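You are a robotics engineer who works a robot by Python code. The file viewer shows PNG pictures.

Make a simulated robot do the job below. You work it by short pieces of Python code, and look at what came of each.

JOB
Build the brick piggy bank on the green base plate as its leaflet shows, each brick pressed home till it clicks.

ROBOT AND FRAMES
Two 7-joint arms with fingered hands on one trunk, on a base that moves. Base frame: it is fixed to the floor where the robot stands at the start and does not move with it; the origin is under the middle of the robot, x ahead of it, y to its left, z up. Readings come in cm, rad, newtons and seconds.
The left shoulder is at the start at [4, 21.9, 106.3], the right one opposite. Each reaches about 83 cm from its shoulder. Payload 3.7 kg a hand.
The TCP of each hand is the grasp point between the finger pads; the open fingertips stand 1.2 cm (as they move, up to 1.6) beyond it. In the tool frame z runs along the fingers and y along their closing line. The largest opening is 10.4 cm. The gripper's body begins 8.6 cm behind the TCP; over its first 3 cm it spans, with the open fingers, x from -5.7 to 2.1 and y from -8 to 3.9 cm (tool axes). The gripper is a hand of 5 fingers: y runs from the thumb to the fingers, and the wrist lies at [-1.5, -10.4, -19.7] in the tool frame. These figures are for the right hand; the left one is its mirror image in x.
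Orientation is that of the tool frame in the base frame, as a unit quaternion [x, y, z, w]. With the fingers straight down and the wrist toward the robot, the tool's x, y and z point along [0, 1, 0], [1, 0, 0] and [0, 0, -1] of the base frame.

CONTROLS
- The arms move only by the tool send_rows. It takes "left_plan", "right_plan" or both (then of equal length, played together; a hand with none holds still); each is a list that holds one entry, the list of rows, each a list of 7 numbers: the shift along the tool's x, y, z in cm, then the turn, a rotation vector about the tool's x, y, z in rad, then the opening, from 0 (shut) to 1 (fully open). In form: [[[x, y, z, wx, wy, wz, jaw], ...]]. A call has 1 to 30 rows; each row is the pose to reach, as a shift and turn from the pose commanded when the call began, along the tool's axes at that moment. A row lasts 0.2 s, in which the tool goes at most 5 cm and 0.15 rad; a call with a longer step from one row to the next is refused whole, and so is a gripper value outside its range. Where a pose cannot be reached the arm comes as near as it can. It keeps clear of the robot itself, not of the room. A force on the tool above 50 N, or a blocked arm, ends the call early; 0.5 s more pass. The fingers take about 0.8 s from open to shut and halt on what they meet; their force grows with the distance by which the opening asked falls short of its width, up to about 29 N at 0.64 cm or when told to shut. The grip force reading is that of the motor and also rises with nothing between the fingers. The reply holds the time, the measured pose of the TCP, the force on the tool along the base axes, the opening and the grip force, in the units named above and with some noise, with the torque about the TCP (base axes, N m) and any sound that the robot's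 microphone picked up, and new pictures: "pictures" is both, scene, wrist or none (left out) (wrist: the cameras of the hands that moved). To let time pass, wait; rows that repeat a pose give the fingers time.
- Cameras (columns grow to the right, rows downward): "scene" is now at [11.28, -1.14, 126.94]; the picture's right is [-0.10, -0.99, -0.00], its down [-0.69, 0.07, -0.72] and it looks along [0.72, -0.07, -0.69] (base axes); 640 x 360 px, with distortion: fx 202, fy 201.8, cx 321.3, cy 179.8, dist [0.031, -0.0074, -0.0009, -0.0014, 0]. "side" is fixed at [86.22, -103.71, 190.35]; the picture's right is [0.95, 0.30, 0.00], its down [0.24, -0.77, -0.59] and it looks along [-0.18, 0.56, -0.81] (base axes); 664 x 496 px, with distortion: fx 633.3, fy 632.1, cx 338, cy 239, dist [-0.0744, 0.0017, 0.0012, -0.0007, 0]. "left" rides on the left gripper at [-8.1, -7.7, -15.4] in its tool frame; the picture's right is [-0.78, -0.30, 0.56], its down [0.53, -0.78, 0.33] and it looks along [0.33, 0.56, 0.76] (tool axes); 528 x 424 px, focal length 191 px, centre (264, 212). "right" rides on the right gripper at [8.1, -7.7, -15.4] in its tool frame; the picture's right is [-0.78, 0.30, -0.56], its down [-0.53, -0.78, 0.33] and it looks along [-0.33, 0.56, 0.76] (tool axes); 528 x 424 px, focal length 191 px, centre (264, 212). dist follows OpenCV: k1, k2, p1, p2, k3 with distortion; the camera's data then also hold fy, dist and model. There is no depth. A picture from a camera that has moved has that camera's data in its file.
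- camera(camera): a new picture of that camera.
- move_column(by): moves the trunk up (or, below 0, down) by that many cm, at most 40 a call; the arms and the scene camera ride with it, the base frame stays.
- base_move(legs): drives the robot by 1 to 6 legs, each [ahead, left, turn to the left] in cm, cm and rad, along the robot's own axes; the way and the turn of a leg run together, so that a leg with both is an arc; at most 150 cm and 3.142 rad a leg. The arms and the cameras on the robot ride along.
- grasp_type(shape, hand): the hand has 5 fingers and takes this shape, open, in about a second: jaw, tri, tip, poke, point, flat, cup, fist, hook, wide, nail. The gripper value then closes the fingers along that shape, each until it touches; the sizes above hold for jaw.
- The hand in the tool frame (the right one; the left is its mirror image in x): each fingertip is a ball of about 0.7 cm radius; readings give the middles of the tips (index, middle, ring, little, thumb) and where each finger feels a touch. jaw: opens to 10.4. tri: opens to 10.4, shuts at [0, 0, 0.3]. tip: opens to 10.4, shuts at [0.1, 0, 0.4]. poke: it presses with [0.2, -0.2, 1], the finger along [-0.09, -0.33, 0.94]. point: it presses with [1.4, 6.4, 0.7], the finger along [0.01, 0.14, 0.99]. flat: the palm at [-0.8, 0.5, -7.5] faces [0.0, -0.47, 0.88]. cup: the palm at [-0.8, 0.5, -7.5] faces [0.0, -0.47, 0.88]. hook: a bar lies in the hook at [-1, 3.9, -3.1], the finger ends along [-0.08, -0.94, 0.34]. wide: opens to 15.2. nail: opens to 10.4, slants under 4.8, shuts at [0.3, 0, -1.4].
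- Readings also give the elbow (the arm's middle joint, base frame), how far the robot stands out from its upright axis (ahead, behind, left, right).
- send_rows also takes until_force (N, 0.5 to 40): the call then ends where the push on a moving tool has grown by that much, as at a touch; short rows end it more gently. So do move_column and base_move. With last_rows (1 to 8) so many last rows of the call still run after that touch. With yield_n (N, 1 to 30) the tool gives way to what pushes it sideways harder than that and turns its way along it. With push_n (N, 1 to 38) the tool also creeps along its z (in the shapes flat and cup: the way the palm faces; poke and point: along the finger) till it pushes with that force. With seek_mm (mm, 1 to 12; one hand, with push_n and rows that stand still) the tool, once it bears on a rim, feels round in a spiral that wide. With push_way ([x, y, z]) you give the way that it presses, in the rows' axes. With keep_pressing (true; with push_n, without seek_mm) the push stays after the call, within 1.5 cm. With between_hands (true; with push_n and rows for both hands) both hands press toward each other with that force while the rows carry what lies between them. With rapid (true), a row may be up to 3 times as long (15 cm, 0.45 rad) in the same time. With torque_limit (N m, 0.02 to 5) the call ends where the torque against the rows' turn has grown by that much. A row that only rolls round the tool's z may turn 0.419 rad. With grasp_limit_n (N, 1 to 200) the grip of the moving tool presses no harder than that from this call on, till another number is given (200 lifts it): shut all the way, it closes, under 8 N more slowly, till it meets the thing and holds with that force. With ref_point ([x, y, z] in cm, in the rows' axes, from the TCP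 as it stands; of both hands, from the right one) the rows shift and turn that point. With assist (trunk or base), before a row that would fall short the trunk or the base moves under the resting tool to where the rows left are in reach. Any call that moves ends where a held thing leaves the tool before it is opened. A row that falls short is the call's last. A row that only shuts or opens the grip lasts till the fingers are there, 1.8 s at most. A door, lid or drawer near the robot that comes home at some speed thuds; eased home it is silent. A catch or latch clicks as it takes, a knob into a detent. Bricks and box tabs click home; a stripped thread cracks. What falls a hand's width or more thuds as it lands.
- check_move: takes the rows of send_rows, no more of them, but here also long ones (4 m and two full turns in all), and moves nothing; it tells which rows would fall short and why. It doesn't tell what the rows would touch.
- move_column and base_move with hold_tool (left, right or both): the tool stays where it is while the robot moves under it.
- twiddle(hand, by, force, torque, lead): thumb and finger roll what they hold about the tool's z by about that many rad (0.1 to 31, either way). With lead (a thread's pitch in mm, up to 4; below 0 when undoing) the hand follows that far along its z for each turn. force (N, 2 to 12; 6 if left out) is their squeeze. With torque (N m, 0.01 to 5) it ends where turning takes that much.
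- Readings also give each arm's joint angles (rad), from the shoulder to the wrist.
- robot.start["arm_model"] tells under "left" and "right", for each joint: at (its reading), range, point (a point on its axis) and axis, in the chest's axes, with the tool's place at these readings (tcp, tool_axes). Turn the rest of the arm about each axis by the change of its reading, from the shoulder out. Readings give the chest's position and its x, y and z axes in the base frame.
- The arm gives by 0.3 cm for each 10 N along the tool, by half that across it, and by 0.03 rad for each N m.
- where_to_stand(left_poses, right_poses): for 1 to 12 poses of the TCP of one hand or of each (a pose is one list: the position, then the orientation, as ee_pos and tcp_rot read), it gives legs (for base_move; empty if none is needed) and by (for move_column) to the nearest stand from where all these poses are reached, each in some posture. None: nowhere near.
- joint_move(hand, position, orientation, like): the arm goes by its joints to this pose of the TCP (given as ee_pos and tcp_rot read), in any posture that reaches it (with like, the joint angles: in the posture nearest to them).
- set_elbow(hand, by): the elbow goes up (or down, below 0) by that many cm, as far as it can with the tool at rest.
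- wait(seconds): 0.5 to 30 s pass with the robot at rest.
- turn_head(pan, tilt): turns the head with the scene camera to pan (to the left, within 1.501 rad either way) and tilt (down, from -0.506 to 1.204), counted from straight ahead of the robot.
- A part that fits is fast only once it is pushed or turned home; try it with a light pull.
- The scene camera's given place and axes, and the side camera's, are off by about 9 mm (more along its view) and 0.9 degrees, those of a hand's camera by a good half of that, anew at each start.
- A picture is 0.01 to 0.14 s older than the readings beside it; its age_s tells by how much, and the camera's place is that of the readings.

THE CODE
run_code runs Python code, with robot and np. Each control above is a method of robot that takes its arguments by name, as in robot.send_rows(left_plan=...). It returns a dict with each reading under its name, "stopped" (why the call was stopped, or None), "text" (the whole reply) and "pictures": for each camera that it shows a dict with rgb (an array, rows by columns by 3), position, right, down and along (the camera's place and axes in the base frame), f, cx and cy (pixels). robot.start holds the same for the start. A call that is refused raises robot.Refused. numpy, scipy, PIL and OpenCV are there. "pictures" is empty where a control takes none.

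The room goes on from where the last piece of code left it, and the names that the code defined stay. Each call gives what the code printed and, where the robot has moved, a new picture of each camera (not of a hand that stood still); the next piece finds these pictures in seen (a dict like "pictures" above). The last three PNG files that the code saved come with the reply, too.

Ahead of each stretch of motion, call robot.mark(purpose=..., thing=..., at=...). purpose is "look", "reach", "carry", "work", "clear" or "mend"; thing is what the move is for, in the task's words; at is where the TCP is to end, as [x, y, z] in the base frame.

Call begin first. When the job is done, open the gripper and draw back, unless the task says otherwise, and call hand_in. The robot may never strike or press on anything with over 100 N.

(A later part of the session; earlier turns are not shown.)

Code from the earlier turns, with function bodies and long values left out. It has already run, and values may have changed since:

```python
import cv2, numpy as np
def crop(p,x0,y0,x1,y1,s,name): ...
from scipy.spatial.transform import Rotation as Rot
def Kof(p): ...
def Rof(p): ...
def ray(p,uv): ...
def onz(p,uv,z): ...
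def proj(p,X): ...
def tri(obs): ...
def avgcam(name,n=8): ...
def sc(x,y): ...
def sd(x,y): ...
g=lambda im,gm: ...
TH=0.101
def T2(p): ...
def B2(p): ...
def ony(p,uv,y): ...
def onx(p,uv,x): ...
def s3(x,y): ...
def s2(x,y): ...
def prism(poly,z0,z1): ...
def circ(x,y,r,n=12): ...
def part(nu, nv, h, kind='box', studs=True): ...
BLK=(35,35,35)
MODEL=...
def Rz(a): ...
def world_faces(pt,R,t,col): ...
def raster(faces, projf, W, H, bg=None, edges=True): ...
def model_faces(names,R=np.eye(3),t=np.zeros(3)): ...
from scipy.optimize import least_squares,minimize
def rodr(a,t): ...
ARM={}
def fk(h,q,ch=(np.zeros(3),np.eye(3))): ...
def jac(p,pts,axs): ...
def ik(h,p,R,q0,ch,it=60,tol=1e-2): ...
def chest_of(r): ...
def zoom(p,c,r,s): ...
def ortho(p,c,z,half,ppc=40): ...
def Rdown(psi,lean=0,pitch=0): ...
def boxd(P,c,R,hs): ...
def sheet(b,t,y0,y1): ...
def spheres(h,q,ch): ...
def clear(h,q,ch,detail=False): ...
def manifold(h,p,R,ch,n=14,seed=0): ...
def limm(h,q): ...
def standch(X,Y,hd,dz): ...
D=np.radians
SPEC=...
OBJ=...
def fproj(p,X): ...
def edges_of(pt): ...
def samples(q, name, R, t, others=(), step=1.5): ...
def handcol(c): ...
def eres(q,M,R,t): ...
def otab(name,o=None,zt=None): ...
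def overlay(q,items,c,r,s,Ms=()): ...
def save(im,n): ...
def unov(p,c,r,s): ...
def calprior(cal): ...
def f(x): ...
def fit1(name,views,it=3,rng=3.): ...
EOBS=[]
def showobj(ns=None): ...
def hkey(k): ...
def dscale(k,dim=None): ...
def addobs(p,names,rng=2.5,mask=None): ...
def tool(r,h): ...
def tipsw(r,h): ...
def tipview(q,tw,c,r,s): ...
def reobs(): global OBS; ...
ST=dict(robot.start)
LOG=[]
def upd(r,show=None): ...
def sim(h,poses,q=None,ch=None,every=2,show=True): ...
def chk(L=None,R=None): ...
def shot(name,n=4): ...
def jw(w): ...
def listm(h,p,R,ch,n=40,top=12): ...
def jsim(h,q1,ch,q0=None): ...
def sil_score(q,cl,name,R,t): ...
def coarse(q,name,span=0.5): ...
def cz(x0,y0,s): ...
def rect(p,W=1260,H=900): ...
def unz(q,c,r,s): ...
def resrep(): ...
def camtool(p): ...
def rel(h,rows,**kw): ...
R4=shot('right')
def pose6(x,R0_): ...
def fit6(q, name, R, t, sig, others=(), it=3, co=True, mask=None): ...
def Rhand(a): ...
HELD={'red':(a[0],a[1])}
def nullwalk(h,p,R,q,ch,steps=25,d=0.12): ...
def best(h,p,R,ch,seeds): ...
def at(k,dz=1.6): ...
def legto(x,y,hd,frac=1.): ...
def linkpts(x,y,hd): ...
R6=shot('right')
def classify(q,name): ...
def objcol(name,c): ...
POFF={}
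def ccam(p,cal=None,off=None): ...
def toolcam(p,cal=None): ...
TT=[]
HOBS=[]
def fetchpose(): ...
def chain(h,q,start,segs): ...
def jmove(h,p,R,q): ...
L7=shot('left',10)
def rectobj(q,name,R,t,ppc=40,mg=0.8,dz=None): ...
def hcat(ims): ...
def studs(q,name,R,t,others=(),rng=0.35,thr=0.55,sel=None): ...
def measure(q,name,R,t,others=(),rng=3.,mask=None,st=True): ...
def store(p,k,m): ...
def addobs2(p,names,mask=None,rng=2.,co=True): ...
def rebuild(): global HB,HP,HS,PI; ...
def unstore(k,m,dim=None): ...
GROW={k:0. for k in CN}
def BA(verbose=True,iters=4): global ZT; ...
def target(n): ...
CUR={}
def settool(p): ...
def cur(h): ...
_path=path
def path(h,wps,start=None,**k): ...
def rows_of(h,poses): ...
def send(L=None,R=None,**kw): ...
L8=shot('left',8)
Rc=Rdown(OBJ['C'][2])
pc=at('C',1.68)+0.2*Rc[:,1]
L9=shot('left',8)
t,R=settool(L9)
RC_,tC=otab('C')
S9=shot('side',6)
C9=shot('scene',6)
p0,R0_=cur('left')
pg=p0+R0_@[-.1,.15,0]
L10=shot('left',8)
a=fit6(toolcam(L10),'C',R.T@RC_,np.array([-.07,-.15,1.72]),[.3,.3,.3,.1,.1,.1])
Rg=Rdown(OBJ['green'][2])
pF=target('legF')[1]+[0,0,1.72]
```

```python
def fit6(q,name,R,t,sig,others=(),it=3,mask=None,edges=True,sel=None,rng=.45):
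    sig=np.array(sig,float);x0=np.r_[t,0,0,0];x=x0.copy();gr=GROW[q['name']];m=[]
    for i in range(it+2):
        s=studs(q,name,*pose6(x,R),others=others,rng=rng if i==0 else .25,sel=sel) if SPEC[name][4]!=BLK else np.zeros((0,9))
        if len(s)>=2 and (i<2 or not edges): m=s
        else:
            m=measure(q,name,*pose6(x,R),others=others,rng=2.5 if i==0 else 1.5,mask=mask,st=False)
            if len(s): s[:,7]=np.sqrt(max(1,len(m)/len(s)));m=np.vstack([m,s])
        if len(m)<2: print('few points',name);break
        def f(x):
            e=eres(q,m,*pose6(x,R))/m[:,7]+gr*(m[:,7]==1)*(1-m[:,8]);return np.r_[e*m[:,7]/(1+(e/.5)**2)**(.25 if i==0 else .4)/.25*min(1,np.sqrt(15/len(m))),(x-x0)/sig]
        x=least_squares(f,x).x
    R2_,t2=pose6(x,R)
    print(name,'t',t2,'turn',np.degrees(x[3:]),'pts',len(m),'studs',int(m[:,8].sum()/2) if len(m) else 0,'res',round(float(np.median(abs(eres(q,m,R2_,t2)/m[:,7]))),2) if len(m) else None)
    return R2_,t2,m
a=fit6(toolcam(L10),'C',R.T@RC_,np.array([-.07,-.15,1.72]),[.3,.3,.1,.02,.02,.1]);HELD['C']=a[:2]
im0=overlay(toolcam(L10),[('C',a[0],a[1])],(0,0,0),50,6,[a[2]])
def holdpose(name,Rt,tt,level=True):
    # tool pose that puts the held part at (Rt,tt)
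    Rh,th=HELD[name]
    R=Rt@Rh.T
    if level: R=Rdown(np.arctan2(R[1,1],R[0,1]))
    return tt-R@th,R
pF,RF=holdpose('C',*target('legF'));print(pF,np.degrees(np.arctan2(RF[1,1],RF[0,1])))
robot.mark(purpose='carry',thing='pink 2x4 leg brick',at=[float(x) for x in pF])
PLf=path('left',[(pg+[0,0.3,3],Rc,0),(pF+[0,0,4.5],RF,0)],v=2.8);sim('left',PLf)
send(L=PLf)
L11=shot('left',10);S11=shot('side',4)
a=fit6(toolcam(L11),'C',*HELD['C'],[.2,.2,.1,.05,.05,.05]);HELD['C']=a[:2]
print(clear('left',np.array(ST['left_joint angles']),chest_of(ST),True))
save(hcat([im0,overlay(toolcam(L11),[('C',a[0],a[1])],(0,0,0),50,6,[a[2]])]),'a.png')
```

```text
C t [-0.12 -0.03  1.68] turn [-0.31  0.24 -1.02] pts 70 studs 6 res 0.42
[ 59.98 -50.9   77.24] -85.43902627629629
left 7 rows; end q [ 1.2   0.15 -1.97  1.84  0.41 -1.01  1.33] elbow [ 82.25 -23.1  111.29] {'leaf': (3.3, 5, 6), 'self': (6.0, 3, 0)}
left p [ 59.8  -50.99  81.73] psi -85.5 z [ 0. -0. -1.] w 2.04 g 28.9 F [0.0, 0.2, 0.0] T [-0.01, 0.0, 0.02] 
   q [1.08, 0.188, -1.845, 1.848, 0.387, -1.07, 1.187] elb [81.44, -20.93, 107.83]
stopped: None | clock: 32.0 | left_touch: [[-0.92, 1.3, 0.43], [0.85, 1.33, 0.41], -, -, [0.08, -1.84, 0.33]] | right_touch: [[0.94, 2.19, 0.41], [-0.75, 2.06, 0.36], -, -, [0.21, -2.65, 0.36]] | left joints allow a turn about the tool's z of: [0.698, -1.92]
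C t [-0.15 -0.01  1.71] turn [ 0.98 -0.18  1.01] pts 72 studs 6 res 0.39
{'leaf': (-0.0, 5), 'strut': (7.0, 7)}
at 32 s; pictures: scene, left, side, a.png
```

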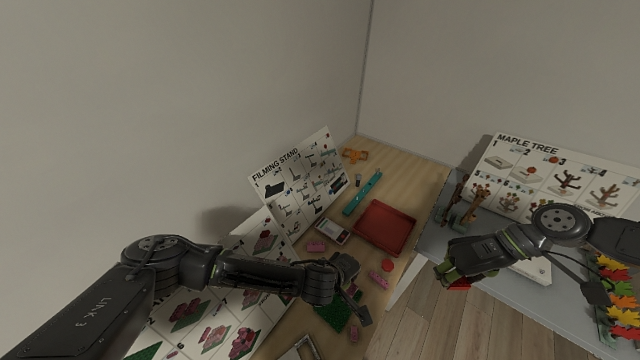

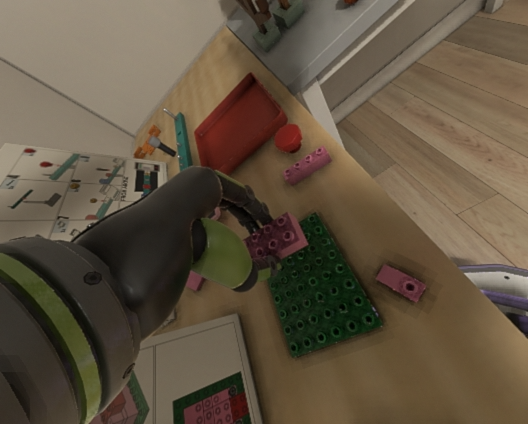

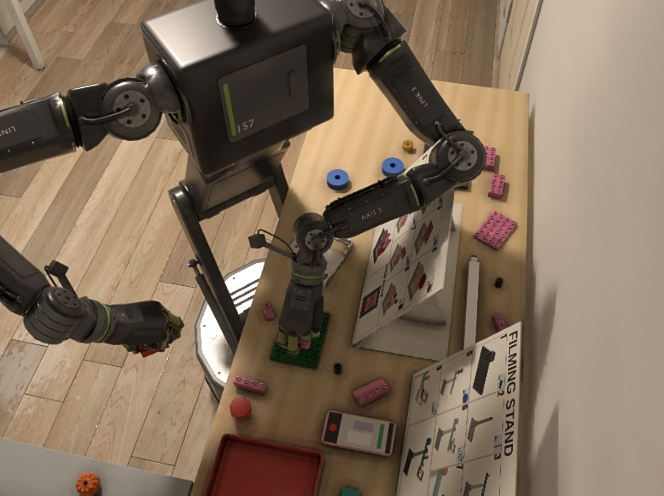

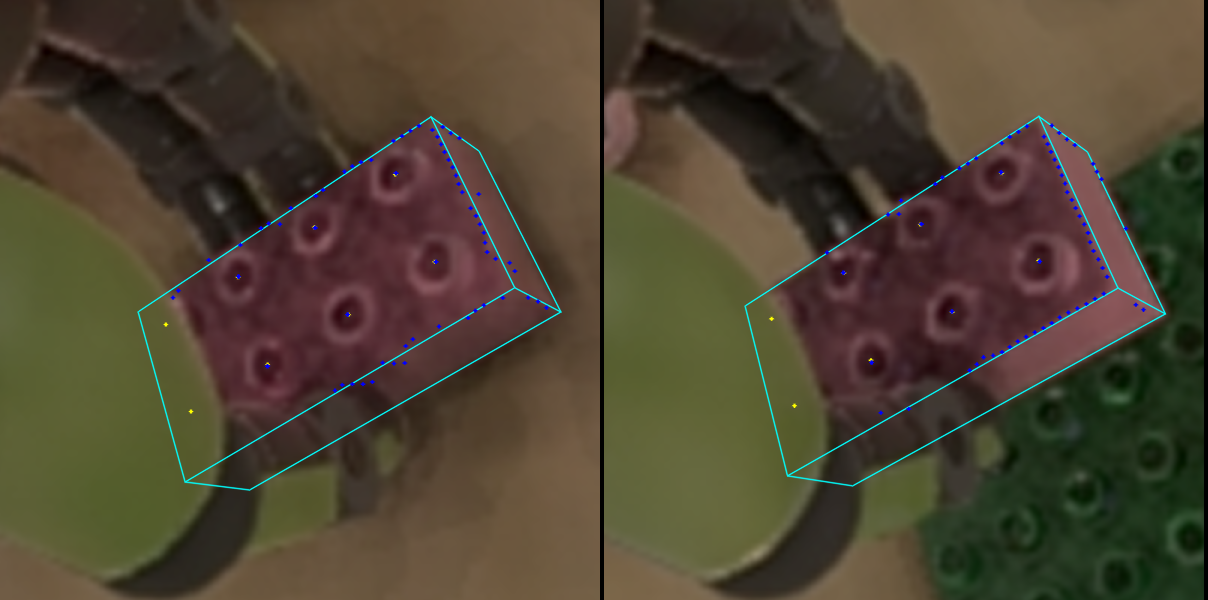

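```python
d=np.abs(S11['rgb'].astype(int)-S9['rgb'].astype(int)).sum(2)
save(hcat([cv2.resize(S11['rgb'][100:400,330:540],None,fx=3,fy=3),cv2.resize(np.clip(d[100:400,330:540,None].repeat(3,2)*3,0,255).astype(np.uint8),None,fx=3,fy=3)]),'a.png')
DR=dict(k=0.,pw=8)
def drift(h,q,ch):
    m=ARM[h]['rng'];half=(m[:,1]-m[:,0])/2;x=(q-m.mean(1))/half
    gr=np.sign(x)*np.abs(x)**DR['pw']/half if DR['pw'] else np.sign(x)*np.maximum(np.abs(x)-DR['x0'],0)/half
    pp,RR,pts,axs=fk(h,q,ch);n=np.linalg.svd(jac(pp,pts,axs))[2][-1];return q-n*np.clip(DR['k']*(n@gr),-.12,.12)
def sim(h,poses,q=None,ch=None,show=True,ret=False):
    q=np.array(ST[h+'_joint angles']) if q is None else q;ch=ch or chest_of(ST);worst={};short=0;lm=9
    for i,(p,R,j) in enumerate(poses):
        q,e=ik(h,p,R,drift(h,q,ch),ch,it=20,tol=.03);short=max(short,e);lm=min(lm,limm(h,q))
        for k,v in clear(h,q,ch,True).items():
            if k not in worst or v[0]<worst[k][0]: worst[k]=(v[0],v[1],i)
    if show: print(h,len(poses),'rows; q',q,'elb',fk(h,q,ch)[2][3],'lim',round(lm,2),'SHORT %.1f'%short if short>.1 else '',{k:v for k,v in worst.items() if k!='table' or v[0]<5})
    return (q,worst,short,lm) if ret else q
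def seg(h,r0,r1,n,via=None):
    ch=chest_of(r0);q0=np.array(r0[h+'_joint angles']);q1=np.array(r1[h+'_joint angles']);a=fk(h,q0,ch)[:2];b=fk(h,q1,ch)[:2]
    w=([(a[0]+via,a[1],0)] if via is not None else [])+[(b[0],b[1],0)]
    return sim(h,_path(h,w,start=a,n=n),q=q0,ch=ch,show=False)-q1
i=[k for k,r in enumerate(LOG) if r['clock']==27.1][0];j=[k for k,r in enumerate(LOG) if r['clock']==12.4][0]
for pw,x0 in [(5,0),(7,0),(11,0),(0,.5),(0,.6),(0,.7)]:
    bst=None
    for k in np.geomspace(.1,30,16):
        DR.update(k=k,pw=pw,x0=x0)
        e=[seg('left',LOG[i],LOG[i+1],5),seg('left',LOG[i+1],LOG[i+2],1),seg('left',LOG[i+2],LOG[i+3],7,[0,.3,3]),seg('right',LOG[j],LOG[j+1],14,[0,0,4])]
        c=sum(x@x for x in e[:3])
        if bst is None or c<bst[0]: bst=(c,k,[round(float(x[2]),3) for x in e])
    print(pw,x0,bst)
```

```text
5 0 (np.float64(0.003994948220700002), np.float64(0.45768393420496095), [-0.037, 0.001, -0.01, -0.002])
7 0 (np.float64(0.0010248906118681313), np.float64(0.9791483623609771), [0.016, 0.01, 0.006, -0.01])
11 0 (np.float64(0.003707686123040551), np.float64(2.0947458362933102), [-0.0, 0.004, -0.032, -0.016])
0 0.5 (np.float64(0.008513895997494905), np.float64(0.6694329500821696), [0.004, 0.012, 0.049, -0.012])
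0 0.6 (np.float64(0.0015861803209437106), np.float64(0.9791483623609771), [0.001, 0.01, 0.02, -0.018])
0 0.7 (np.float64(0.0055269817029089075), np.float64(2.0947458362933102), [0.014, 0.008, -0.037, -0.019])
at 32 s; pictures: a.png
```

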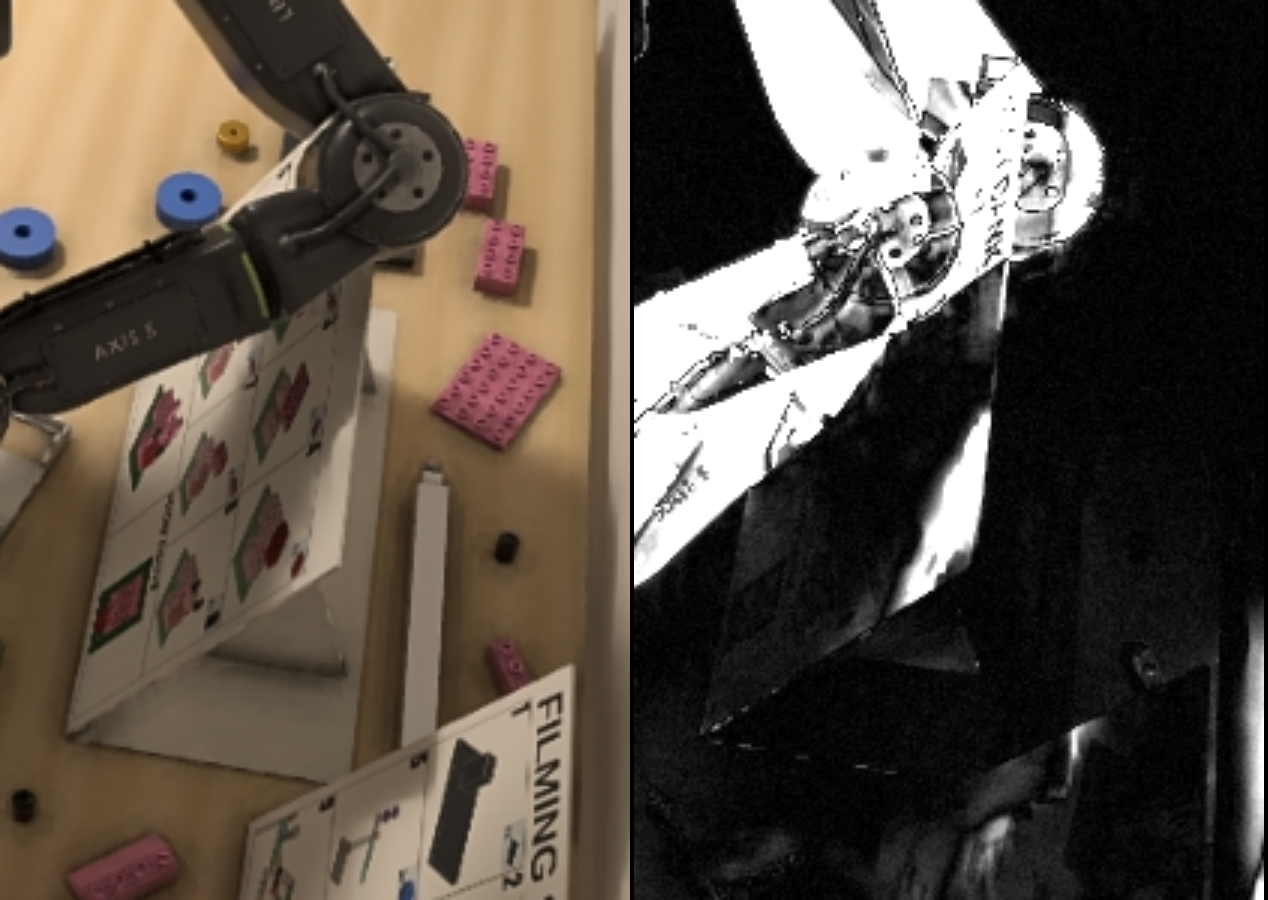

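```python
DR.update(k=0.92,pw=7)
def settle(h,p,R,ch,seed,n=25):
    q,e=ik(h,np.array(p,float),R,seed,ch,tol=.03)
    if e>.1: return None
    w=[]
    for i in range(n):
        q,e=ik(h,p,R,drift(h,q,ch),ch,it=5,tol=.03)
        if i in(3,n-1):
            d=clear(h,q,ch,True);w.append((min([v[0] for k,v in d.items() if v[1]<15 and k!='self']+[8]),d.get('self',(8,))[0]))
    return q,w
pL=target('legF')[1]+[0,0,1.7];pL2=target('legB')[1]+[0,0,1.7]
sd0=np.array([1.15,0.1,-1.95,1.7,.35,-1.,1.3])
for stand in [(38.5,-25,-45),(33,-25,-45),(30,-25,-45),(30,-29,-45),(27,-28,-45),(33,-20,-50),(36,-30,-25),(33,-32,-25),(36,-36,-15),(38,-40,-5)]:
    ch=standch(*stand,17);o=[]
    for p in (pL,pL2):
        r=settle('left',p,Rg,ch,sd0);o.append(r and (r[0],r[1]))
    print(stand,o)
```

```text
(38.5, -25, -45) [(array([ 0.83,  0.2 , -1.69,  1.71,  0.28, -1.04,  1.  ]), [(-1.4, 8), (-3.3, 8)]), (array([ 0.76,  0.35, -1.72,  1.92,  0.16, -1.11,  1.05]), [(-2.6, 8), (-5.2, 8)])]
(33, -25, -45) [(array([ 0.9 ,  0.3 , -1.69,  1.7 ,  0.36, -0.93,  0.94]), [(1.6, 8), (-0.1, 8)]), (array([ 0.84,  0.46, -1.71,  1.91,  0.24, -0.98,  0.99]), [(0.2, 8), (-1.8, 8)])]
(30, -25, -45) [(array([ 0.94,  0.35, -1.69,  1.68,  0.42, -0.86,  0.9 ]), [(3.5, 8), (1.9, 8)]), (array([ 0.87,  0.52, -1.71,  1.89,  0.3 , -0.9 ,  0.95]), [(2.1, 8), (0.4, 8)])]
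(30, -29, -45) [(array([ 0.9 ,  0.46, -1.7 ,  1.82,  0.34, -0.89,  0.94]), [(2.5, 8), (0.8, 8)]), (array([ 0.82,  0.62, -1.71,  2.01,  0.22, -0.92,  0.97]), [(1.6, 8), (-0.1, 8)])]
(27, -28, -45) [(array([ 0.94,  0.48, -1.7 ,  1.76,  0.42, -0.81,  0.88]), [(4.8, 8), (3.3, 8)]), (array([ 0.87,  0.65, -1.71,  1.95,  0.3 , -0.84,  0.92]), [(3.9, 8), (2.4, 8)])]
(33, -20, -50) [(array([ 0.94,  0.26, -1.67,  1.58,  0.42, -0.9 ,  0.95]), [(2.4, 8), (0.6, 8)]), (array([ 0.88,  0.42, -1.69,  1.81,  0.29, -0.97,  1.03]), [(0.7, 8), (-1.6, 8)])]
(36, -30, -25) [(array([ 0.8 ,  0.09, -1.71,  1.67,  0.4 , -0.94,  0.68]), [(2.0, 7.2), (1.9, 6.2)]), (array([ 0.79,  0.26, -1.76,  1.88,  0.31, -0.97,  0.75]), [(0.4, 6.2), (0.5, 6.2)])]
(33, -32, -25) [(array([ 0.86,  0.18, -1.73,  1.71,  0.44, -0.89,  0.67]), [(3.7, 8), (3.3, 8)]), (array([ 0.83,  0.36, -1.77,  1.91,  0.35, -0.9 ,  0.72]), [(2.5, 8), (2.5, 8)])]
(36, -36, -15) [(array([ 0.78,  0.13, -1.75,  1.78,  0.42, -0.93,  0.56]), [(3.1, 4.9), (3.7, 4.9)]), (array([ 0.78,  0.32, -1.8 ,  1.97,  0.34, -0.92,  0.6 ]), [(2.3, 3.3), (3.3, 3.3)])]
(38, -40, -5) [(array([ 0.72,  0.12, -1.78,  1.84,  0.43, -0.95,  0.42]), [(3.9, 0.7), (5.5, 0.7)]), (array([ 0.75,  0.32, -1.84,  2.01,  0.38, -0.91,  0.45]), [(3.7, 0.2), (5.7, 0.2)])]
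at 32 s; pictures: none, as the robot has not moved
```

```python
RT_=[('B',at('B'),Rdown(OBJ['B'][2]),[0.8,1.0,-1.7,1.8,0,-.9,1.8]),('A',at('A'),Rdown(OBJ['A'][2]),[0.8,1.1,-1.7,1.8,0,-.9,1.8]),('belly',at('belly',1),Rdown(OBJ['belly'][2],D(8)),[0.8,1.,-1.6,1.4,2.,-.6,-1.5]),('b14',at('b14'),Rdown(OBJ['b14'][2],D(8)),[1.3,.7,-2.1,1.4,.5,-.5,1.2]),('black2',at('black2'),Rdown(D(-72)),[1.1,1.,-1.9,1.5,1.2,-.3,.1])]
for stand in [(38.5,-25,-45),(38.5,-30,-55),(41,-30,-35),(30,-27,-45),(33,-25,-45),(36,-30,-25),(33,-32,-25)]:
    ch=standch(*stand,17);print(stand)
    for k,p,R,s_ in RT_:
        r=settle('left',p,R,ch,s_);print('   ',k,r)
```

```text
(38.5, -25, -45)
    B (array([ 0.39,  1.62, -1.61,  1.94, -0.24, -0.74,  2.4 ]), [(8, 8), (8, 8)])
    A (array([ 0.45,  1.71, -1.9 ,  1.88, -0.57, -0.71,  2.8 ]), [(8, 8), (8, 8)])
    belly (array([ 0.1 ,  1.36, -0.82,  1.49,  2.32, -0.66, -1.91]), [(1.7, 8), (1.5, 8)])
    b14 (array([ 1.02,  0.84, -1.66,  1.48,  0.52, -0.62,  0.9 ]), [(3.6, 8), (2.5, 8)])
    black2 (array([ 0.89,  1.16, -1.59,  1.57,  1.37, -0.3 , -0.15]), [(5.0, 8), (4.2, 8)])
(38.5, -30, -55)
    B None
    A None
    belly None
    b14 (array([ 0.87,  1.2 , -1.64,  1.72,  0.29, -0.57,  1.16]), [(4.0, 8), (3.8, 8)])
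    black2 (array([ 1.15,  1.46, -2.12,  1.7 ,  0.66,  0.02,  0.64]), [(8, 8), (8, 8)])
(41, -30, -35)
    B (array([ 0.43,  1.59, -1.56,  1.92, -0.22, -0.65,  2.21]), [(8, 8), (8, 8)])
    A (array([ 0.48,  1.69, -1.81,  1.84, -0.59, -0.58,  2.65]), [(8, 8), (8, 8)])
    belly (array([ 0.35,  1.29, -1.01,  1.47,  2.18, -0.76, -1.87]), [(1.6, 8), (1.4, 8)])
    b14 (array([ 1.02,  0.75, -1.68,  1.53,  0.51, -0.64,  0.82]), [(3.4, 8), (2.1, 8)])
    black2 (array([ 0.91,  1.07, -1.59,  1.59,  1.4 , -0.36, -0.28]), [(4.3, 8), (3.3, 8)])
(30, -27, -45)
    B (array([ 0.48,  1.59, -1.56,  1.66, -0.07, -0.46,  2.23]), [(8, 8), (8, 8)])
    A (array([ 0.68,  1.68, -1.96,  1.6 , -0.53, -0.41,  2.76]), [(8, 8), (8, 8)])
    belly (array([ 0.24,  1.16, -0.63,  1.04,  2.14, -1.05, -1.97]), [(1.6, 8), (1.6, 8)])
    b14 (array([ 1.08,  0.82, -1.7 ,  1.18,  0.94, -0.41,  0.47]), [(1.0, 8), (-0.7, 8)])
    black2 (array([ 0.76,  1.08, -1.28,  1.2 ,  1.93, -0.51, -0.87]), [(0.6, 8), (-0.3, 8)])
(33, -25, -45)
    B (array([ 0.46,  1.6 , -1.56,  1.78, -0.09, -0.58,  2.26]), [(8, 8), (8, 8)])
    A (array([ 0.57,  1.69, -1.88,  1.74, -0.47, -0.53,  2.7 ]), [(8, 8), (8, 8)])
    belly (array([ 0.2 ,  1.23, -0.72,  1.23,  2.19, -0.89, -1.9 ]), [(1.7, 8), (1.5, 8)])
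    b14 (array([ 1.07,  0.8 , -1.68,  1.27,  0.76, -0.49,  0.65]), [(1.7, 8), (0.3, 8)])
    black2 (array([ 0.85,  1.1 , -1.46,  1.33,  1.81, -0.4 , -0.65]), [(2.4, 8), (1.6, 8)])
(36, -30, -25)
    B (array([ 0.7 ,  1.36, -1.51,  1.7 ,  0.25, -0.57,  1.6 ]), [(8, 8), (8, 8)])
    A (array([ 0.56,  1.51, -1.51,  1.67,  0.03, -0.4 ,  1.87]), [(8, 8), (8, 8)])
    belly (array([ 0.7 ,  0.93, -1.07,  1.09,  1.97, -1.07, -1.87]), [(1.5, 8), (1.4, 8)])
    b14 (array([ 1.1 ,  0.46, -1.69,  1.13,  0.91, -0.5 ,  0.36]), [(0.6, 8), (-1.6, 8)])
    black2 (array([ 0.97,  0.75, -1.48,  1.2 ,  1.73, -0.57, -0.74]), [(0.2, 8), (-1.1, 8)])
(33, -32, -25)
    B (array([ 0.75,  1.34, -1.53,  1.57,  0.38, -0.47,  1.47]), [(8, 8), (8, 8)])
    A (array([ 0.61,  1.48, -1.52,  1.53,  0.2 , -0.3 ,  1.7 ]), [(8, 8), (8, 8)])
    belly (array([ 0.75,  0.86, -1.01,  0.87,  1.96, -1.19, -1.98]), [(1.7, 8), (1.7, 8)])
    b14 (array([ 1.12,  0.47, -1.71,  1.03,  1.12, -0.45,  0.15]), [(0.3, 8), (-2.6, 8)])
    black2 (array([ 0.93,  0.72, -1.36,  1.05,  1.81, -0.67, -0.93]), [(-1.4, 8), (-2.7, 8)])
at 32 s; pictures: none, as the robot has not moved
```

```python
print(addobs2(L11,['ear2','a14']))
SP=(31,-31,-27);SQ=(38.5,-27,-48)
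def gostand(s,**kw):
    b=B2([s[0],s[1],0]);leg=legto(b[0],b[1],TH+D(s[2]));r=upd(robot.base_move(legs=[leg],**kw),['left','right']);CUR.clear();print(np.round(leg,2),'now',T2(np.r_[r['robot x, y, heading'][:2],0]),np.degrees(r['robot x, y, heading'][2]-TH));return r
gostand(SP)
pF,RF=holdpose('C',*target('legF'))
PLf=path('left',[(pF+[0,0,1.5],RF,0)],v=2,w=.1);q=sim('left',PLf)
print(settle('left',pF,RF,chest_of(ST),q))
```

```text
[('ear2', 81, 1, [-0.03, -0.35, -0.01]), ('a14', 92, 4, [-0.1, -0.17, -0.0])]
left p [ 61.02 -50.41  81.71] psi -67.4 z [ 0.01  0.   -1.  ] w 2.01 g 29.0 F [0.2, -0.8, 0.2] T [0.01, -0.02, -0.01] 
   q [1.08, 0.187, -1.845, 1.847, 0.389, -1.07, 1.187] elb [72.36, -14.9, 107.97]
right p [ 46.53 -70.25  93.96] psi 64.1 z [ 0. -0. -1.] w 3.4 g 28.8 F [-0.2, 0.6, -0.4] T [0.04, -0.01, 0.0] 
   q [0.656, 1.747, -1.107, 2.08, 2.203, -0.927, -1.487] elb [16.83, -78.77, 127.04]
stopped: None | clock: 33.9 | left_touch: [[-0.88, 1.41, 0.38], [0.84, 1.26, 0.39], -, -, [-0.06, -1.75, 0.28]] | right_touch: [[0.85, 2.13, 0.42], [-0.82, 2.02, 0.44], -, -, [-0.02, -2.58, 0.3]]
[-2.78 -9.06  0.31] now [ 30.8  -30.98   0.  ] -26.98631215066177
left 5 rows; q [ 1.07  0.18 -1.89  1.73  0.5  -0.8   0.86] elb [ 72.47 -15.14 107.66] lim 0.58  {'leaf': (4.5, 5, 0), 'strut': (7.8, 5, 4)}
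(array([ 0.85,  0.22, -1.67,  1.69,  0.48, -0.87,  0.6 ]), [(4.3, 8), (4.5, 8)])
at 34 s; pictures: scene, right, left, side
```

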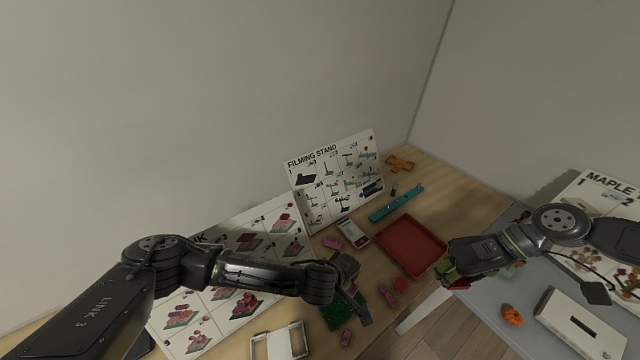

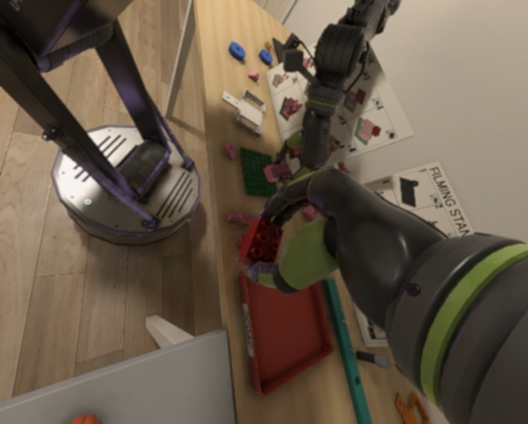

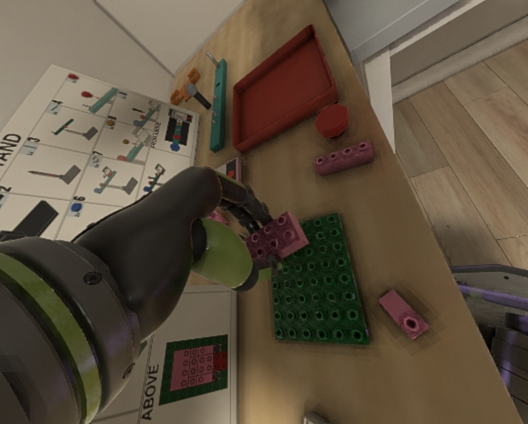

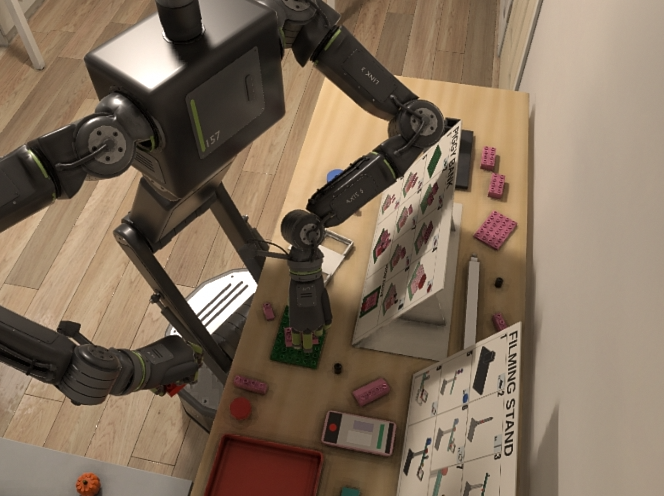

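```python
L12=shot('left',10)
def addstuds(p,names,others=(),edges=False):
    q=ccam(p);out=[]
    for k in names:
        R_,t_,m=fit6(q,k,*otab(k),[.4,.4,.02,.001,.001,.03],others=others,edges=edges)
        if len(m)>=4: EOBS.append((p,k,store(p,k,m)))
def heldw(p,k):
    t,R=camtool(p);o=POFF.get(id(p['rgb']),np.zeros(6));return (k,R@HELD[k][0],t+o[:3]+R@HELD[k][1])
addstuds(L11,['green'],[heldw(L11,'C')]);addstuds(L12,['green'],[heldw(L12,'C')]);print(addobs2(L12,['ear2','a14']))
def addheld(p,k,ymid,sy=.04,z=None,sz=.3):
    a=fit6(toolcam(p),k,*HELD[k],[.2,.2,.15,.05,.05,.05]);x0=np.r_[a[1][0],ymid,a[1][2] if z is None else z,0,0,0]
    HOBS.append((p,k,store(p,k,a[2]),a[0],x0,np.array([.5,sy,sz,.03,.03,.05])));return a
TT[:]=[(p,X,uv,sg*3) for p,X,uv,sg in TT]
V=BA(True,5)
for p in (L11,L12): addheld(p,'C',-.235)
for p in (R4,R6): addheld(p,'red',-.235)
V=BA(True,5)
for k,v in V.items():
    if k[0]=='h': print(v[:3],np.degrees(v[3:]))
for p,X,uv,sg in TT: print(p['name'],fproj(toolcam(p),X[None])[0][0]-uv)
for p in (L7,L8,L9,L11,L12): print(POFF[id(p['rgb'])][:3],np.degrees(POFF[id(p['rgb'])][3:]))
showobj(['green','C','a14'])
```

```text
green t [ 59.46 -47.94  74.92] turn [ 0.   -0.01 -0.06] pts 70 studs 35 res 0.12
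green t [ 59.49 -47.77  74.93] turn [ 0.   -0.   -0.01] pts 74 studs 37 res 0.16
[('ear2', 88, 1, [-0.02, -0.17, -0.01]), ('a14', 72, 4, [-0.06, -0.09, -0.0])]
left [-0.22  0.42  0.04] [ 0.39 -0.18  0.21] sd [0.07 0.07 0.08] [0.07 0.07 0.07] grow -0.08
right [-0.01  0.57 -0.55] [-0.3   0.3  -0.03] sd [0.08 0.07 0.09] [0.08 0.09 0.08] grow -0.31
side [-0.34  0.2  -0.7 ] [-0.88  0.39  0.14] sd [0.21 0.19 0.13] [0.07 0.08 0.07] grow -0.07
scene [-0.02 -0.52  0.39] [-0.43 -0.69 -0.65] sd [0.11 0.15 0.11] [0.12 0.1  0.08] grow -0.12
ZT 74.97 +- [0.09] cost 1210 4567 {'pi': 1.6, 'hb': 1.805, 'hp': 0.528, 'hg': 0.502, 'hs': 0.464} [0.01 0.2  0.58 0.27 0.13]
C t [-0.15 -0.11  1.7 ] turn [-0.11 -0.23  0.11] pts 73 studs 6 res 0.37
C t [-0.2  -0.11  1.72] turn [ 0.24 -0.83 -0.8 ] pts 80 studs 6 res 0.31
red t [-0.06 -0.16  1.53] turn [ 1.77 -3.48  1.22] pts 112 studs 4 res 0.5
red t [ 0.06 -0.11  1.5 ] turn [ 1.72 -1.41  2.08] pts 99 studs 3 res 0.5
left [-0.18  0.46  0.  ] [ 0.39 -0.14  0.22] sd [0.07 0.06 0.07] [0.07 0.07 0.07] grow -0.09
right [-0.05  0.61 -0.59] [-0.32  0.28 -0.02] sd [0.07 0.06 0.08] [0.07 0.09 0.07] grow -0.33
side [-0.34  0.17 -0.64] [-0.88  0.4   0.14] sd [0.2  0.18 0.12] [0.07 0.08 0.07] grow -0.08
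scene [-0.   -0.49  0.36] [-0.43 -0.67 -0.64] sd [0.11 0.15 0.1 ] [0.12 0.1  0.08] grow -0.13
ZT 74.98 +- [0.08] cost 1277 4955 {'pi': 1.599, 'hb': 1.82, 'hp': 0.539, 'hg': 0.516, 'hs': 0.445} [0.01 0.19 0.58 0.27 0.11]
[-0.18 -0.23  1.65] [ 0.58 -0.07 -0.11]
[-0.24 -0.22  1.67] [ 0.44  0.05 -0.08]
[-0.04 -0.23  1.54] [0.38 0.   0.12]
[ 0.11 -0.22  1.47] [ 0.88 -0.02  0.31]
right [ 1.   -3.69]
right [0.87 0.18]
right [ 0.35 -0.56]
left [-0.62 -4.07]
left [-0.24 -0.78]
left [-0.39 -1.32]
left [-0.45 -0.75]
right [-0.16 -0.55]
right [ 0.73 -0.69]
right [ 1.75 -1.04]
[-0.05 -0.07  0.02] [-0.01  0.    0.01]
[ 0.04 -0.06 -0.02] [-0.   -0.01  0.  ]
[-0.   -0.03 -0.07] [ 0.01 -0.   -0.  ]
[0.02 0.14 0.05] [-0.04  0.02  0.03]
[ 0.05 -0.02 -0.05] [-0.01 -0.01 -0.  ]
green [ 59.44 -47.63] -84.5
C [ 62.57 -61.88] -72.6
a14 [ 53.83 -60.96] 0.4
at 34 s; pictures: none, as the robot has not moved
```

```python
TT[:]=[e for e in TT if np.abs(fproj(toolcam(e[0]),e[1][None])[0][0]-e[2]).max()<3]
V=BA(False,2);settool(L12)
def level(R):
    # nearest pose with studs straight up the tool's -z
    x=R[:,0].copy();return Rhand(np.arctan2(x[1],x[0]))
def inhand(p,k,sz=.1,tilt=.02,edges=False,show=False):
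    a=fit6(toolcam(p),k,level(HELD[k][0]),HELD[k][1],[.3,.3,sz,tilt,tilt,.05],edges=edges);HELD[k]=a[:2];return a
HELD['C']=(HELD['C'][0],np.array([-.2,-.22,1.67]));inhand(L12,'C')
pF,RF=holdpose('C',*target('legF'))
send(L=path('left',[(pF+[0,0,1.0],RF,0)],v=2,w=.1))
BUILT={}  # part name -> slot in the model
def builtposes(Rg_=None,tg=None):
    R,t=otab('green') if Rg_ is None else (Rg_,tg);out=[('green',R,t)]
    for k,n in BUILT.items():
        nu,nv,h,kind,col,u,v,z,yaw=MODEL[n];out.append((k,R@Rz(yaw),t+R@np.array([u*1.6,v*1.6,0.64+z])))
    return out
def fitbuild(p,held=None,sig=(.4,.4,.07,.002,.002,.03),guess=None):
    # pose of the whole build in the tool frame of picture p, from its visible studs
    q=toolcam(p);t,R=guess or camtool(p);Rg_,tg=otab('green');R0_=R.T@Rg_;x0=np.r_[R.T@(tg-t),0,0,0];x=x0.copy();sig=np.array(sig)
    for i in range(3):
        ps=builtposes(*pose6(x,R0_));Ms=[]
        for k,Rk,tk in ps:
            ot=[a for a in ps if a[0]!=k and a[0]!='green']+([(held,)+tuple(HELD[held])] if held else [])
            m=studs(q,k,Rk,tk,ot,rng=.45 if i==0 else .25) if SPEC[k][4]!=BLK else np.zeros((0,9))
            Ms.append(m)
        def f(x):
            e=np.concatenate([eres(q,m,Rk,tk) for m,(k,Rk,tk) in zip(Ms,builtposes(*pose6(x,R0_))) if len(m)])
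            return np.r_[e/(1+(e/.4)**2)**.4/.2,(x-x0)/sig]
        s=least_squares(f,x);x=s.x
    ps=builtposes(*pose6(x,R0_))
    print('build',{k:(len(m)//2,np.round(eres(q,m,Rk,tk).reshape(-1,2).mean(0),2).tolist()) for m,(k,Rk,tk) in zip(Ms,ps) if len(m)},'res',round(float(np.median(abs(s.fun[:-6]))*.2),2),'shift',x[:3]-x0[:3],np.degrees(x[3:]))
    return pose6(x,R0_),Ms,ps
def gap(p,k,slot,r=60,s=7,name='a.png',**kw):
    a=inhand(p,k,**kw);(Rg_,tg),Ms,ps=fitbuild(p,k);nu,nv,h,kind,col,u,v,z,yaw=MODEL[slot]
    Rt=Rg_@Rz(yaw);tt=tg+Rg_@np.array([u*1.6,v*1.6,.64+z]);rv=Rot.from_matrix(Rt@HELD[k][0].T).as_rotvec()
    if kind=='round': rv=rv*0
    elif abs(rv[2])>2: rv=Rot.from_matrix(Rt@Rz(np.pi)@HELD[k][0].T).as_rotvec()
    d=tt-Rz(rv[2])@HELD[k][1];print('TO GO (tool axes)',d,'turn deg',np.degrees(rv))
    save(overlay(toolcam(p),[(k,)+tuple(HELD[k])]+ps,(0,0,2),r,s,Ms+[a[2]]),name);return d,rv[2]
L13=shot('left',12);d,rz=gap(L13,'C','legF',r=75)
```

```text
ZT 74.98 +- [0.08] cost 1278 4951 {'pi': 1.599, 'hb': 1.821, 'hp': 0.539, 'hg': 0.517, 'hs': 0.445} [0.01 0.19 0.58 0.27 0.11]
C t [-0.23 -0.19  1.67] turn [ 0.17 -0.4  -0.91] pts 12 studs 6 res 0.1
left p [ 60.06 -50.96  78.3 ] psi -85.2 z [-0.  0. -1.] w 2.0 g 29.0 F [0.5, 0.3, 0.2] T [0.02, -0.01, 0.02] 
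   q [1.117, 0.166, -1.946, 1.712, 0.504, -0.75, 0.909] elb [73.0, -15.5, 108.98]
stopped: None | clock: 35.4 | left_touch: [[-0.93, 1.47, 0.41], [0.84, 1.36, 0.37], -, -, [-0.13, -1.74, 0.33]] | right_touch: [[0.87, 2.11, 0.35], [-0.96, 2.13, 0.4], -, -, [-0.04, -2.64, 0.28]] | left joints allow a turn about the tool's z of: [0.524, -1.571]
C t [-0.19 -0.17  1.71] turn [ 0.36 -0.04 -0.41] pts 10 studs 5 res 0.13
build {'green': (30, [-0.04, -0.0])} res 0.08 shift [-0.03  0.01 -0.13] [0.02 0.06 0.1 ]
TO GO (tool axes) [-0.17  0.01  0.85] turn deg [-0.48  0.05  0.61]
at 35 s; pictures: scene, left, side, a.png
```

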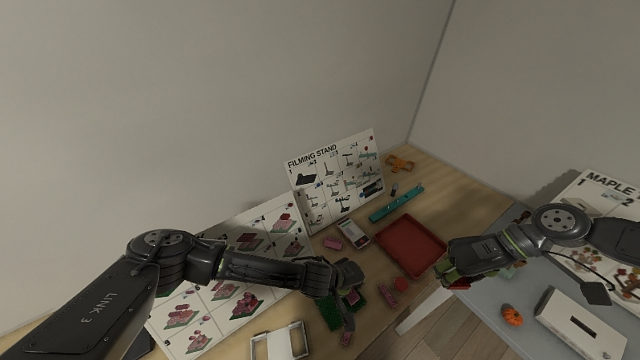

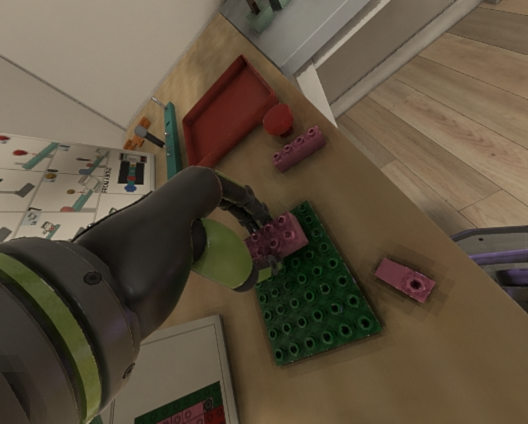

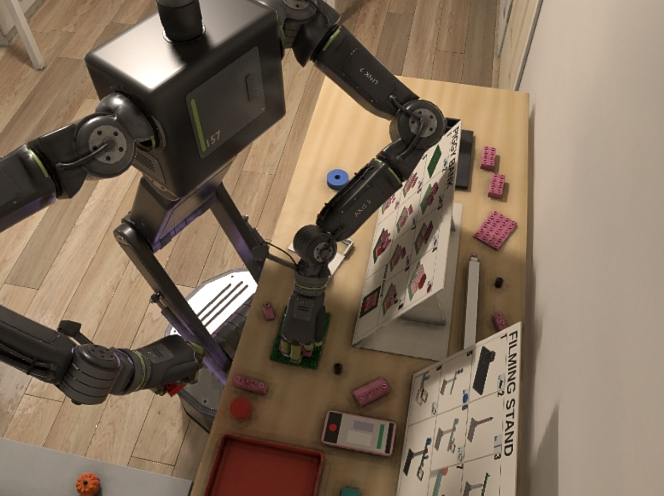

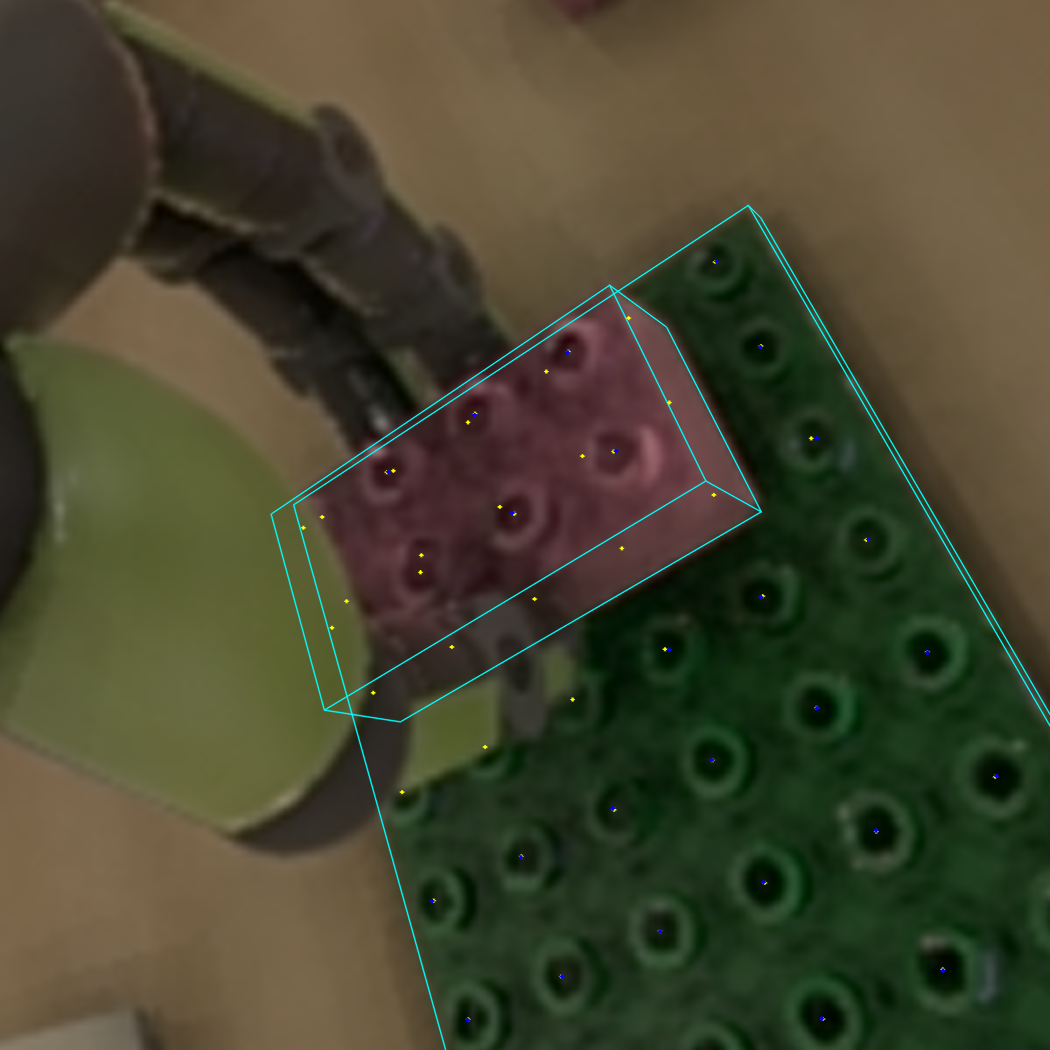

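```python
robot.mark(purpose='work',thing='pink 2x4 leg brick',at=[float(x) for x in pF])
def fkz(h): return fk(h,ST[h+'_joint angles'],(CH0[0],CH0[1]))[0]
CH0=chest_of(ST);z0=fkz('left')
rows=[[d[0],d[1],z,0,0,rz,0] for z in (0.15,0.3,0.45,0.6,0.75,0.9,1.05)]
r=rel('left',rows,until_force=5);print(fkz('left')-z0)
L14=shot('left',12);d,rz=gap(L14,'C','legF',r=75)
```

```text
left p [ 59.96 -51.06  77.45] psi -85.8 z [-0.  0. -1.] w 2.0 g 28.9 F [0.6, 0.0, 0.9] T [0.02, 0.0, 0.02] 
   q [1.103, 0.159, -1.951, 1.695, 0.497, -0.738, 0.899] elb [72.64, -15.73, 108.5]
stopped: stopped in row 7 (left hand): the force on the tool changed by as much as was asked; the commanded pose now lies on the row's line, as far along as the tool got | clock: 37.5 | left_touch: [[-0.92, 1.38, 0.36], [0.93, 1.27, 0.44], -, -, [-0.05, -1.75, 0.33]] | right_touch: [[0.88, 2.08, 0.31], [-0.78, 2.18, 0.35], -, -, [-0.06, -2.63, 0.31]] | left joints allow a turn about the tool's z of: [0.524, -1.571] | stopped in row 7 (left hand): the force on the tool changed by as much as was asked; the commanded pose now lies on the row's line, as far along as the tool got
[-0.29 -0.05 -0.65]
C t [-0.17 -0.16  1.72] turn [ 0.17  0.15 -0.01] pts 10 studs 5 res 0.09
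build {'green': (30, [-0.04, -0.01])} res 0.1 shift [ 0.02 -0.02 -0.11] [-0.01  0.06  0.46]
TO GO (tool axes) [-0.05 -0.01  0.2 ] turn deg [-0.35 -0.11  0.38]
at 37 s; pictures: scene, left, side, a.png
```

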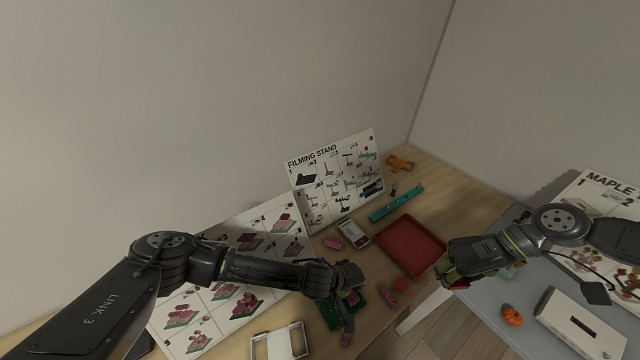

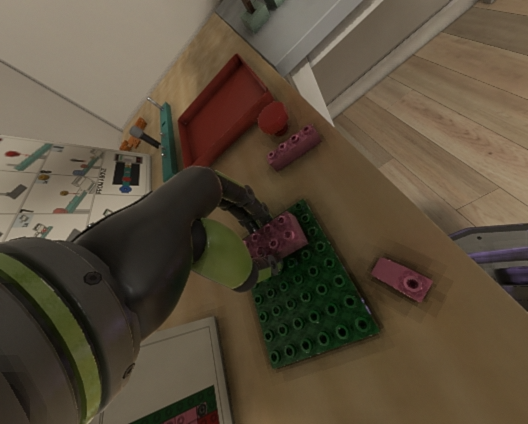

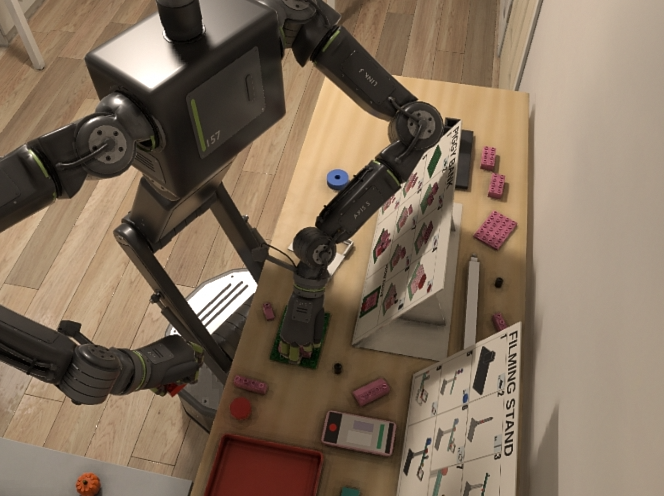

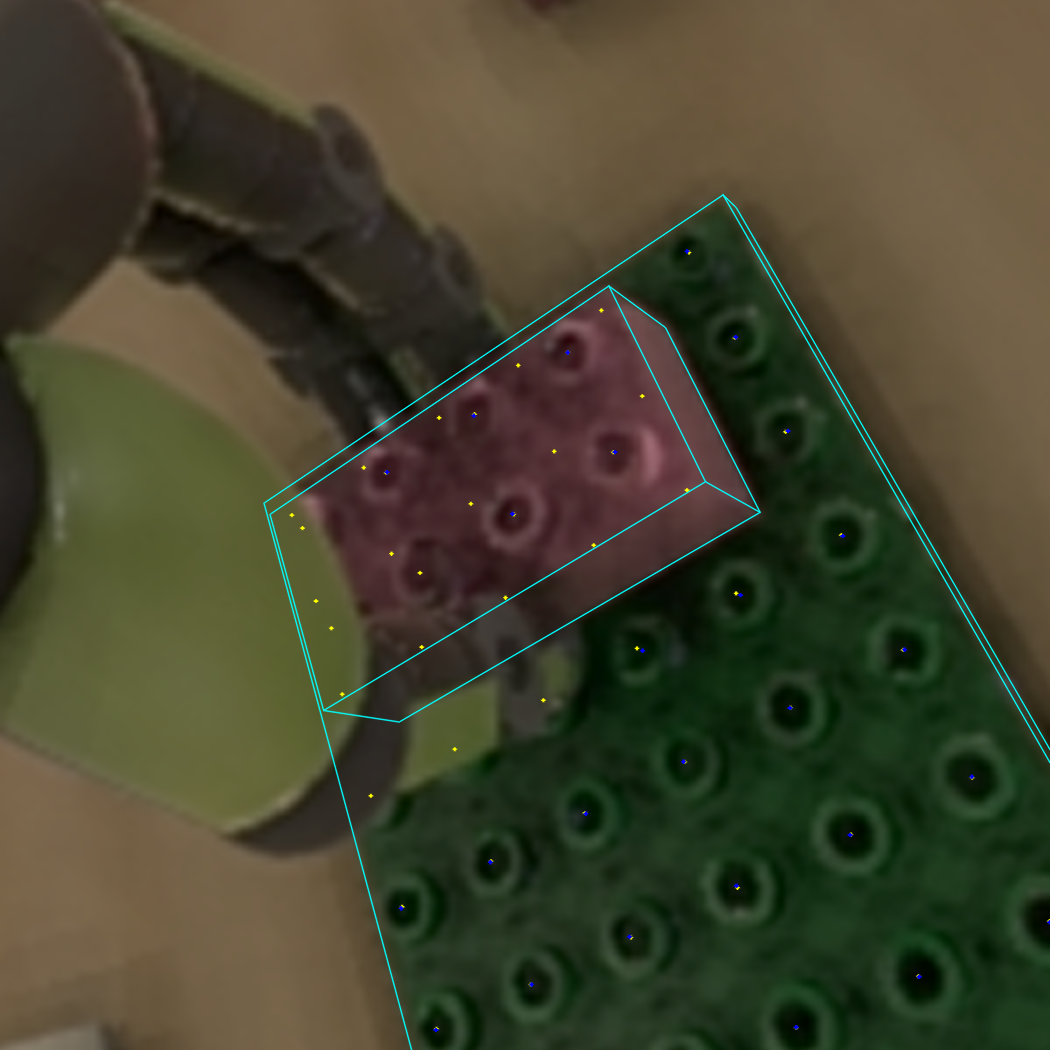

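```python
z0=fkz('left')
r=rel('left',[[0,0,0,0,0,0,0]]*6,push_n=24);print(fkz('left')-z0);print(r['text'][:200],[k for k in r if k not in LOG[0]])
L15=shot('left',12);d,rz=gap(L15,'C','legF',r=75)
```

```text
left p [ 59.83 -51.17  77.11] psi -85.8 z [-0. -0. -1.] w 2.09 g 29.2 F [0.5, 5.4, 25.3] T [0.3, 0.07, 0.07] 
   q [1.089, 0.152, -1.948, 1.67, 0.494, -0.726, 0.894] elb [72.65, -16.04, 108.11]
stopped: None | clock: 38.9 | left_mean force: [1.16, 3.53, 17.2] | left_touch: [[-0.95, 1.33, 0.43], [0.93, 1.24, 0.36], -, -, [-0.03, -2.09, 0.42]] | right_mean force: [0.26, -0.56, -0.15] | right_touch: [[0.87, 2.13, 0.42], [-0.92, 2.16, 0.43], -, -, [0.07, -2.61, 0.24]] | left joints allow a turn about the tool's z of: [0.524, -1.571]
[ 0.07 -0.28 -0.52]
clock: 38.9
left_ee_pos: [59.83, -51.17, 77.11]
left_tcp_rot: [0.999, 0.037, -0.001, 0.001]
left_ft_force: [0.5, 5.4, 25.3]
left_mean force: [1.16, 3.53, 17.2]
left_ft_torque: [0.3, 0.07, 0.07]
left_w ['left_mean force', 'left_touch', 'right_mean force', 'right_touch', "left joints allow a turn about the tool's z of", 'pictures']
C t [-0.07 -0.23  1.63] turn [-0.39  0.19  0.15] pts 12 studs 6 res 0.15
build {'green': (29, [-0.04, 0.0])} res 0.09 shift [-0.04  0.04 -0.05] [-0.01  0.03  0.46]
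TO GO (tool axes) [-0.12 -0.07 -0.13] turn deg [ 0.4  -0.15  0.4 ]
at 39 s; pictures: scene, left, side, a.png
```

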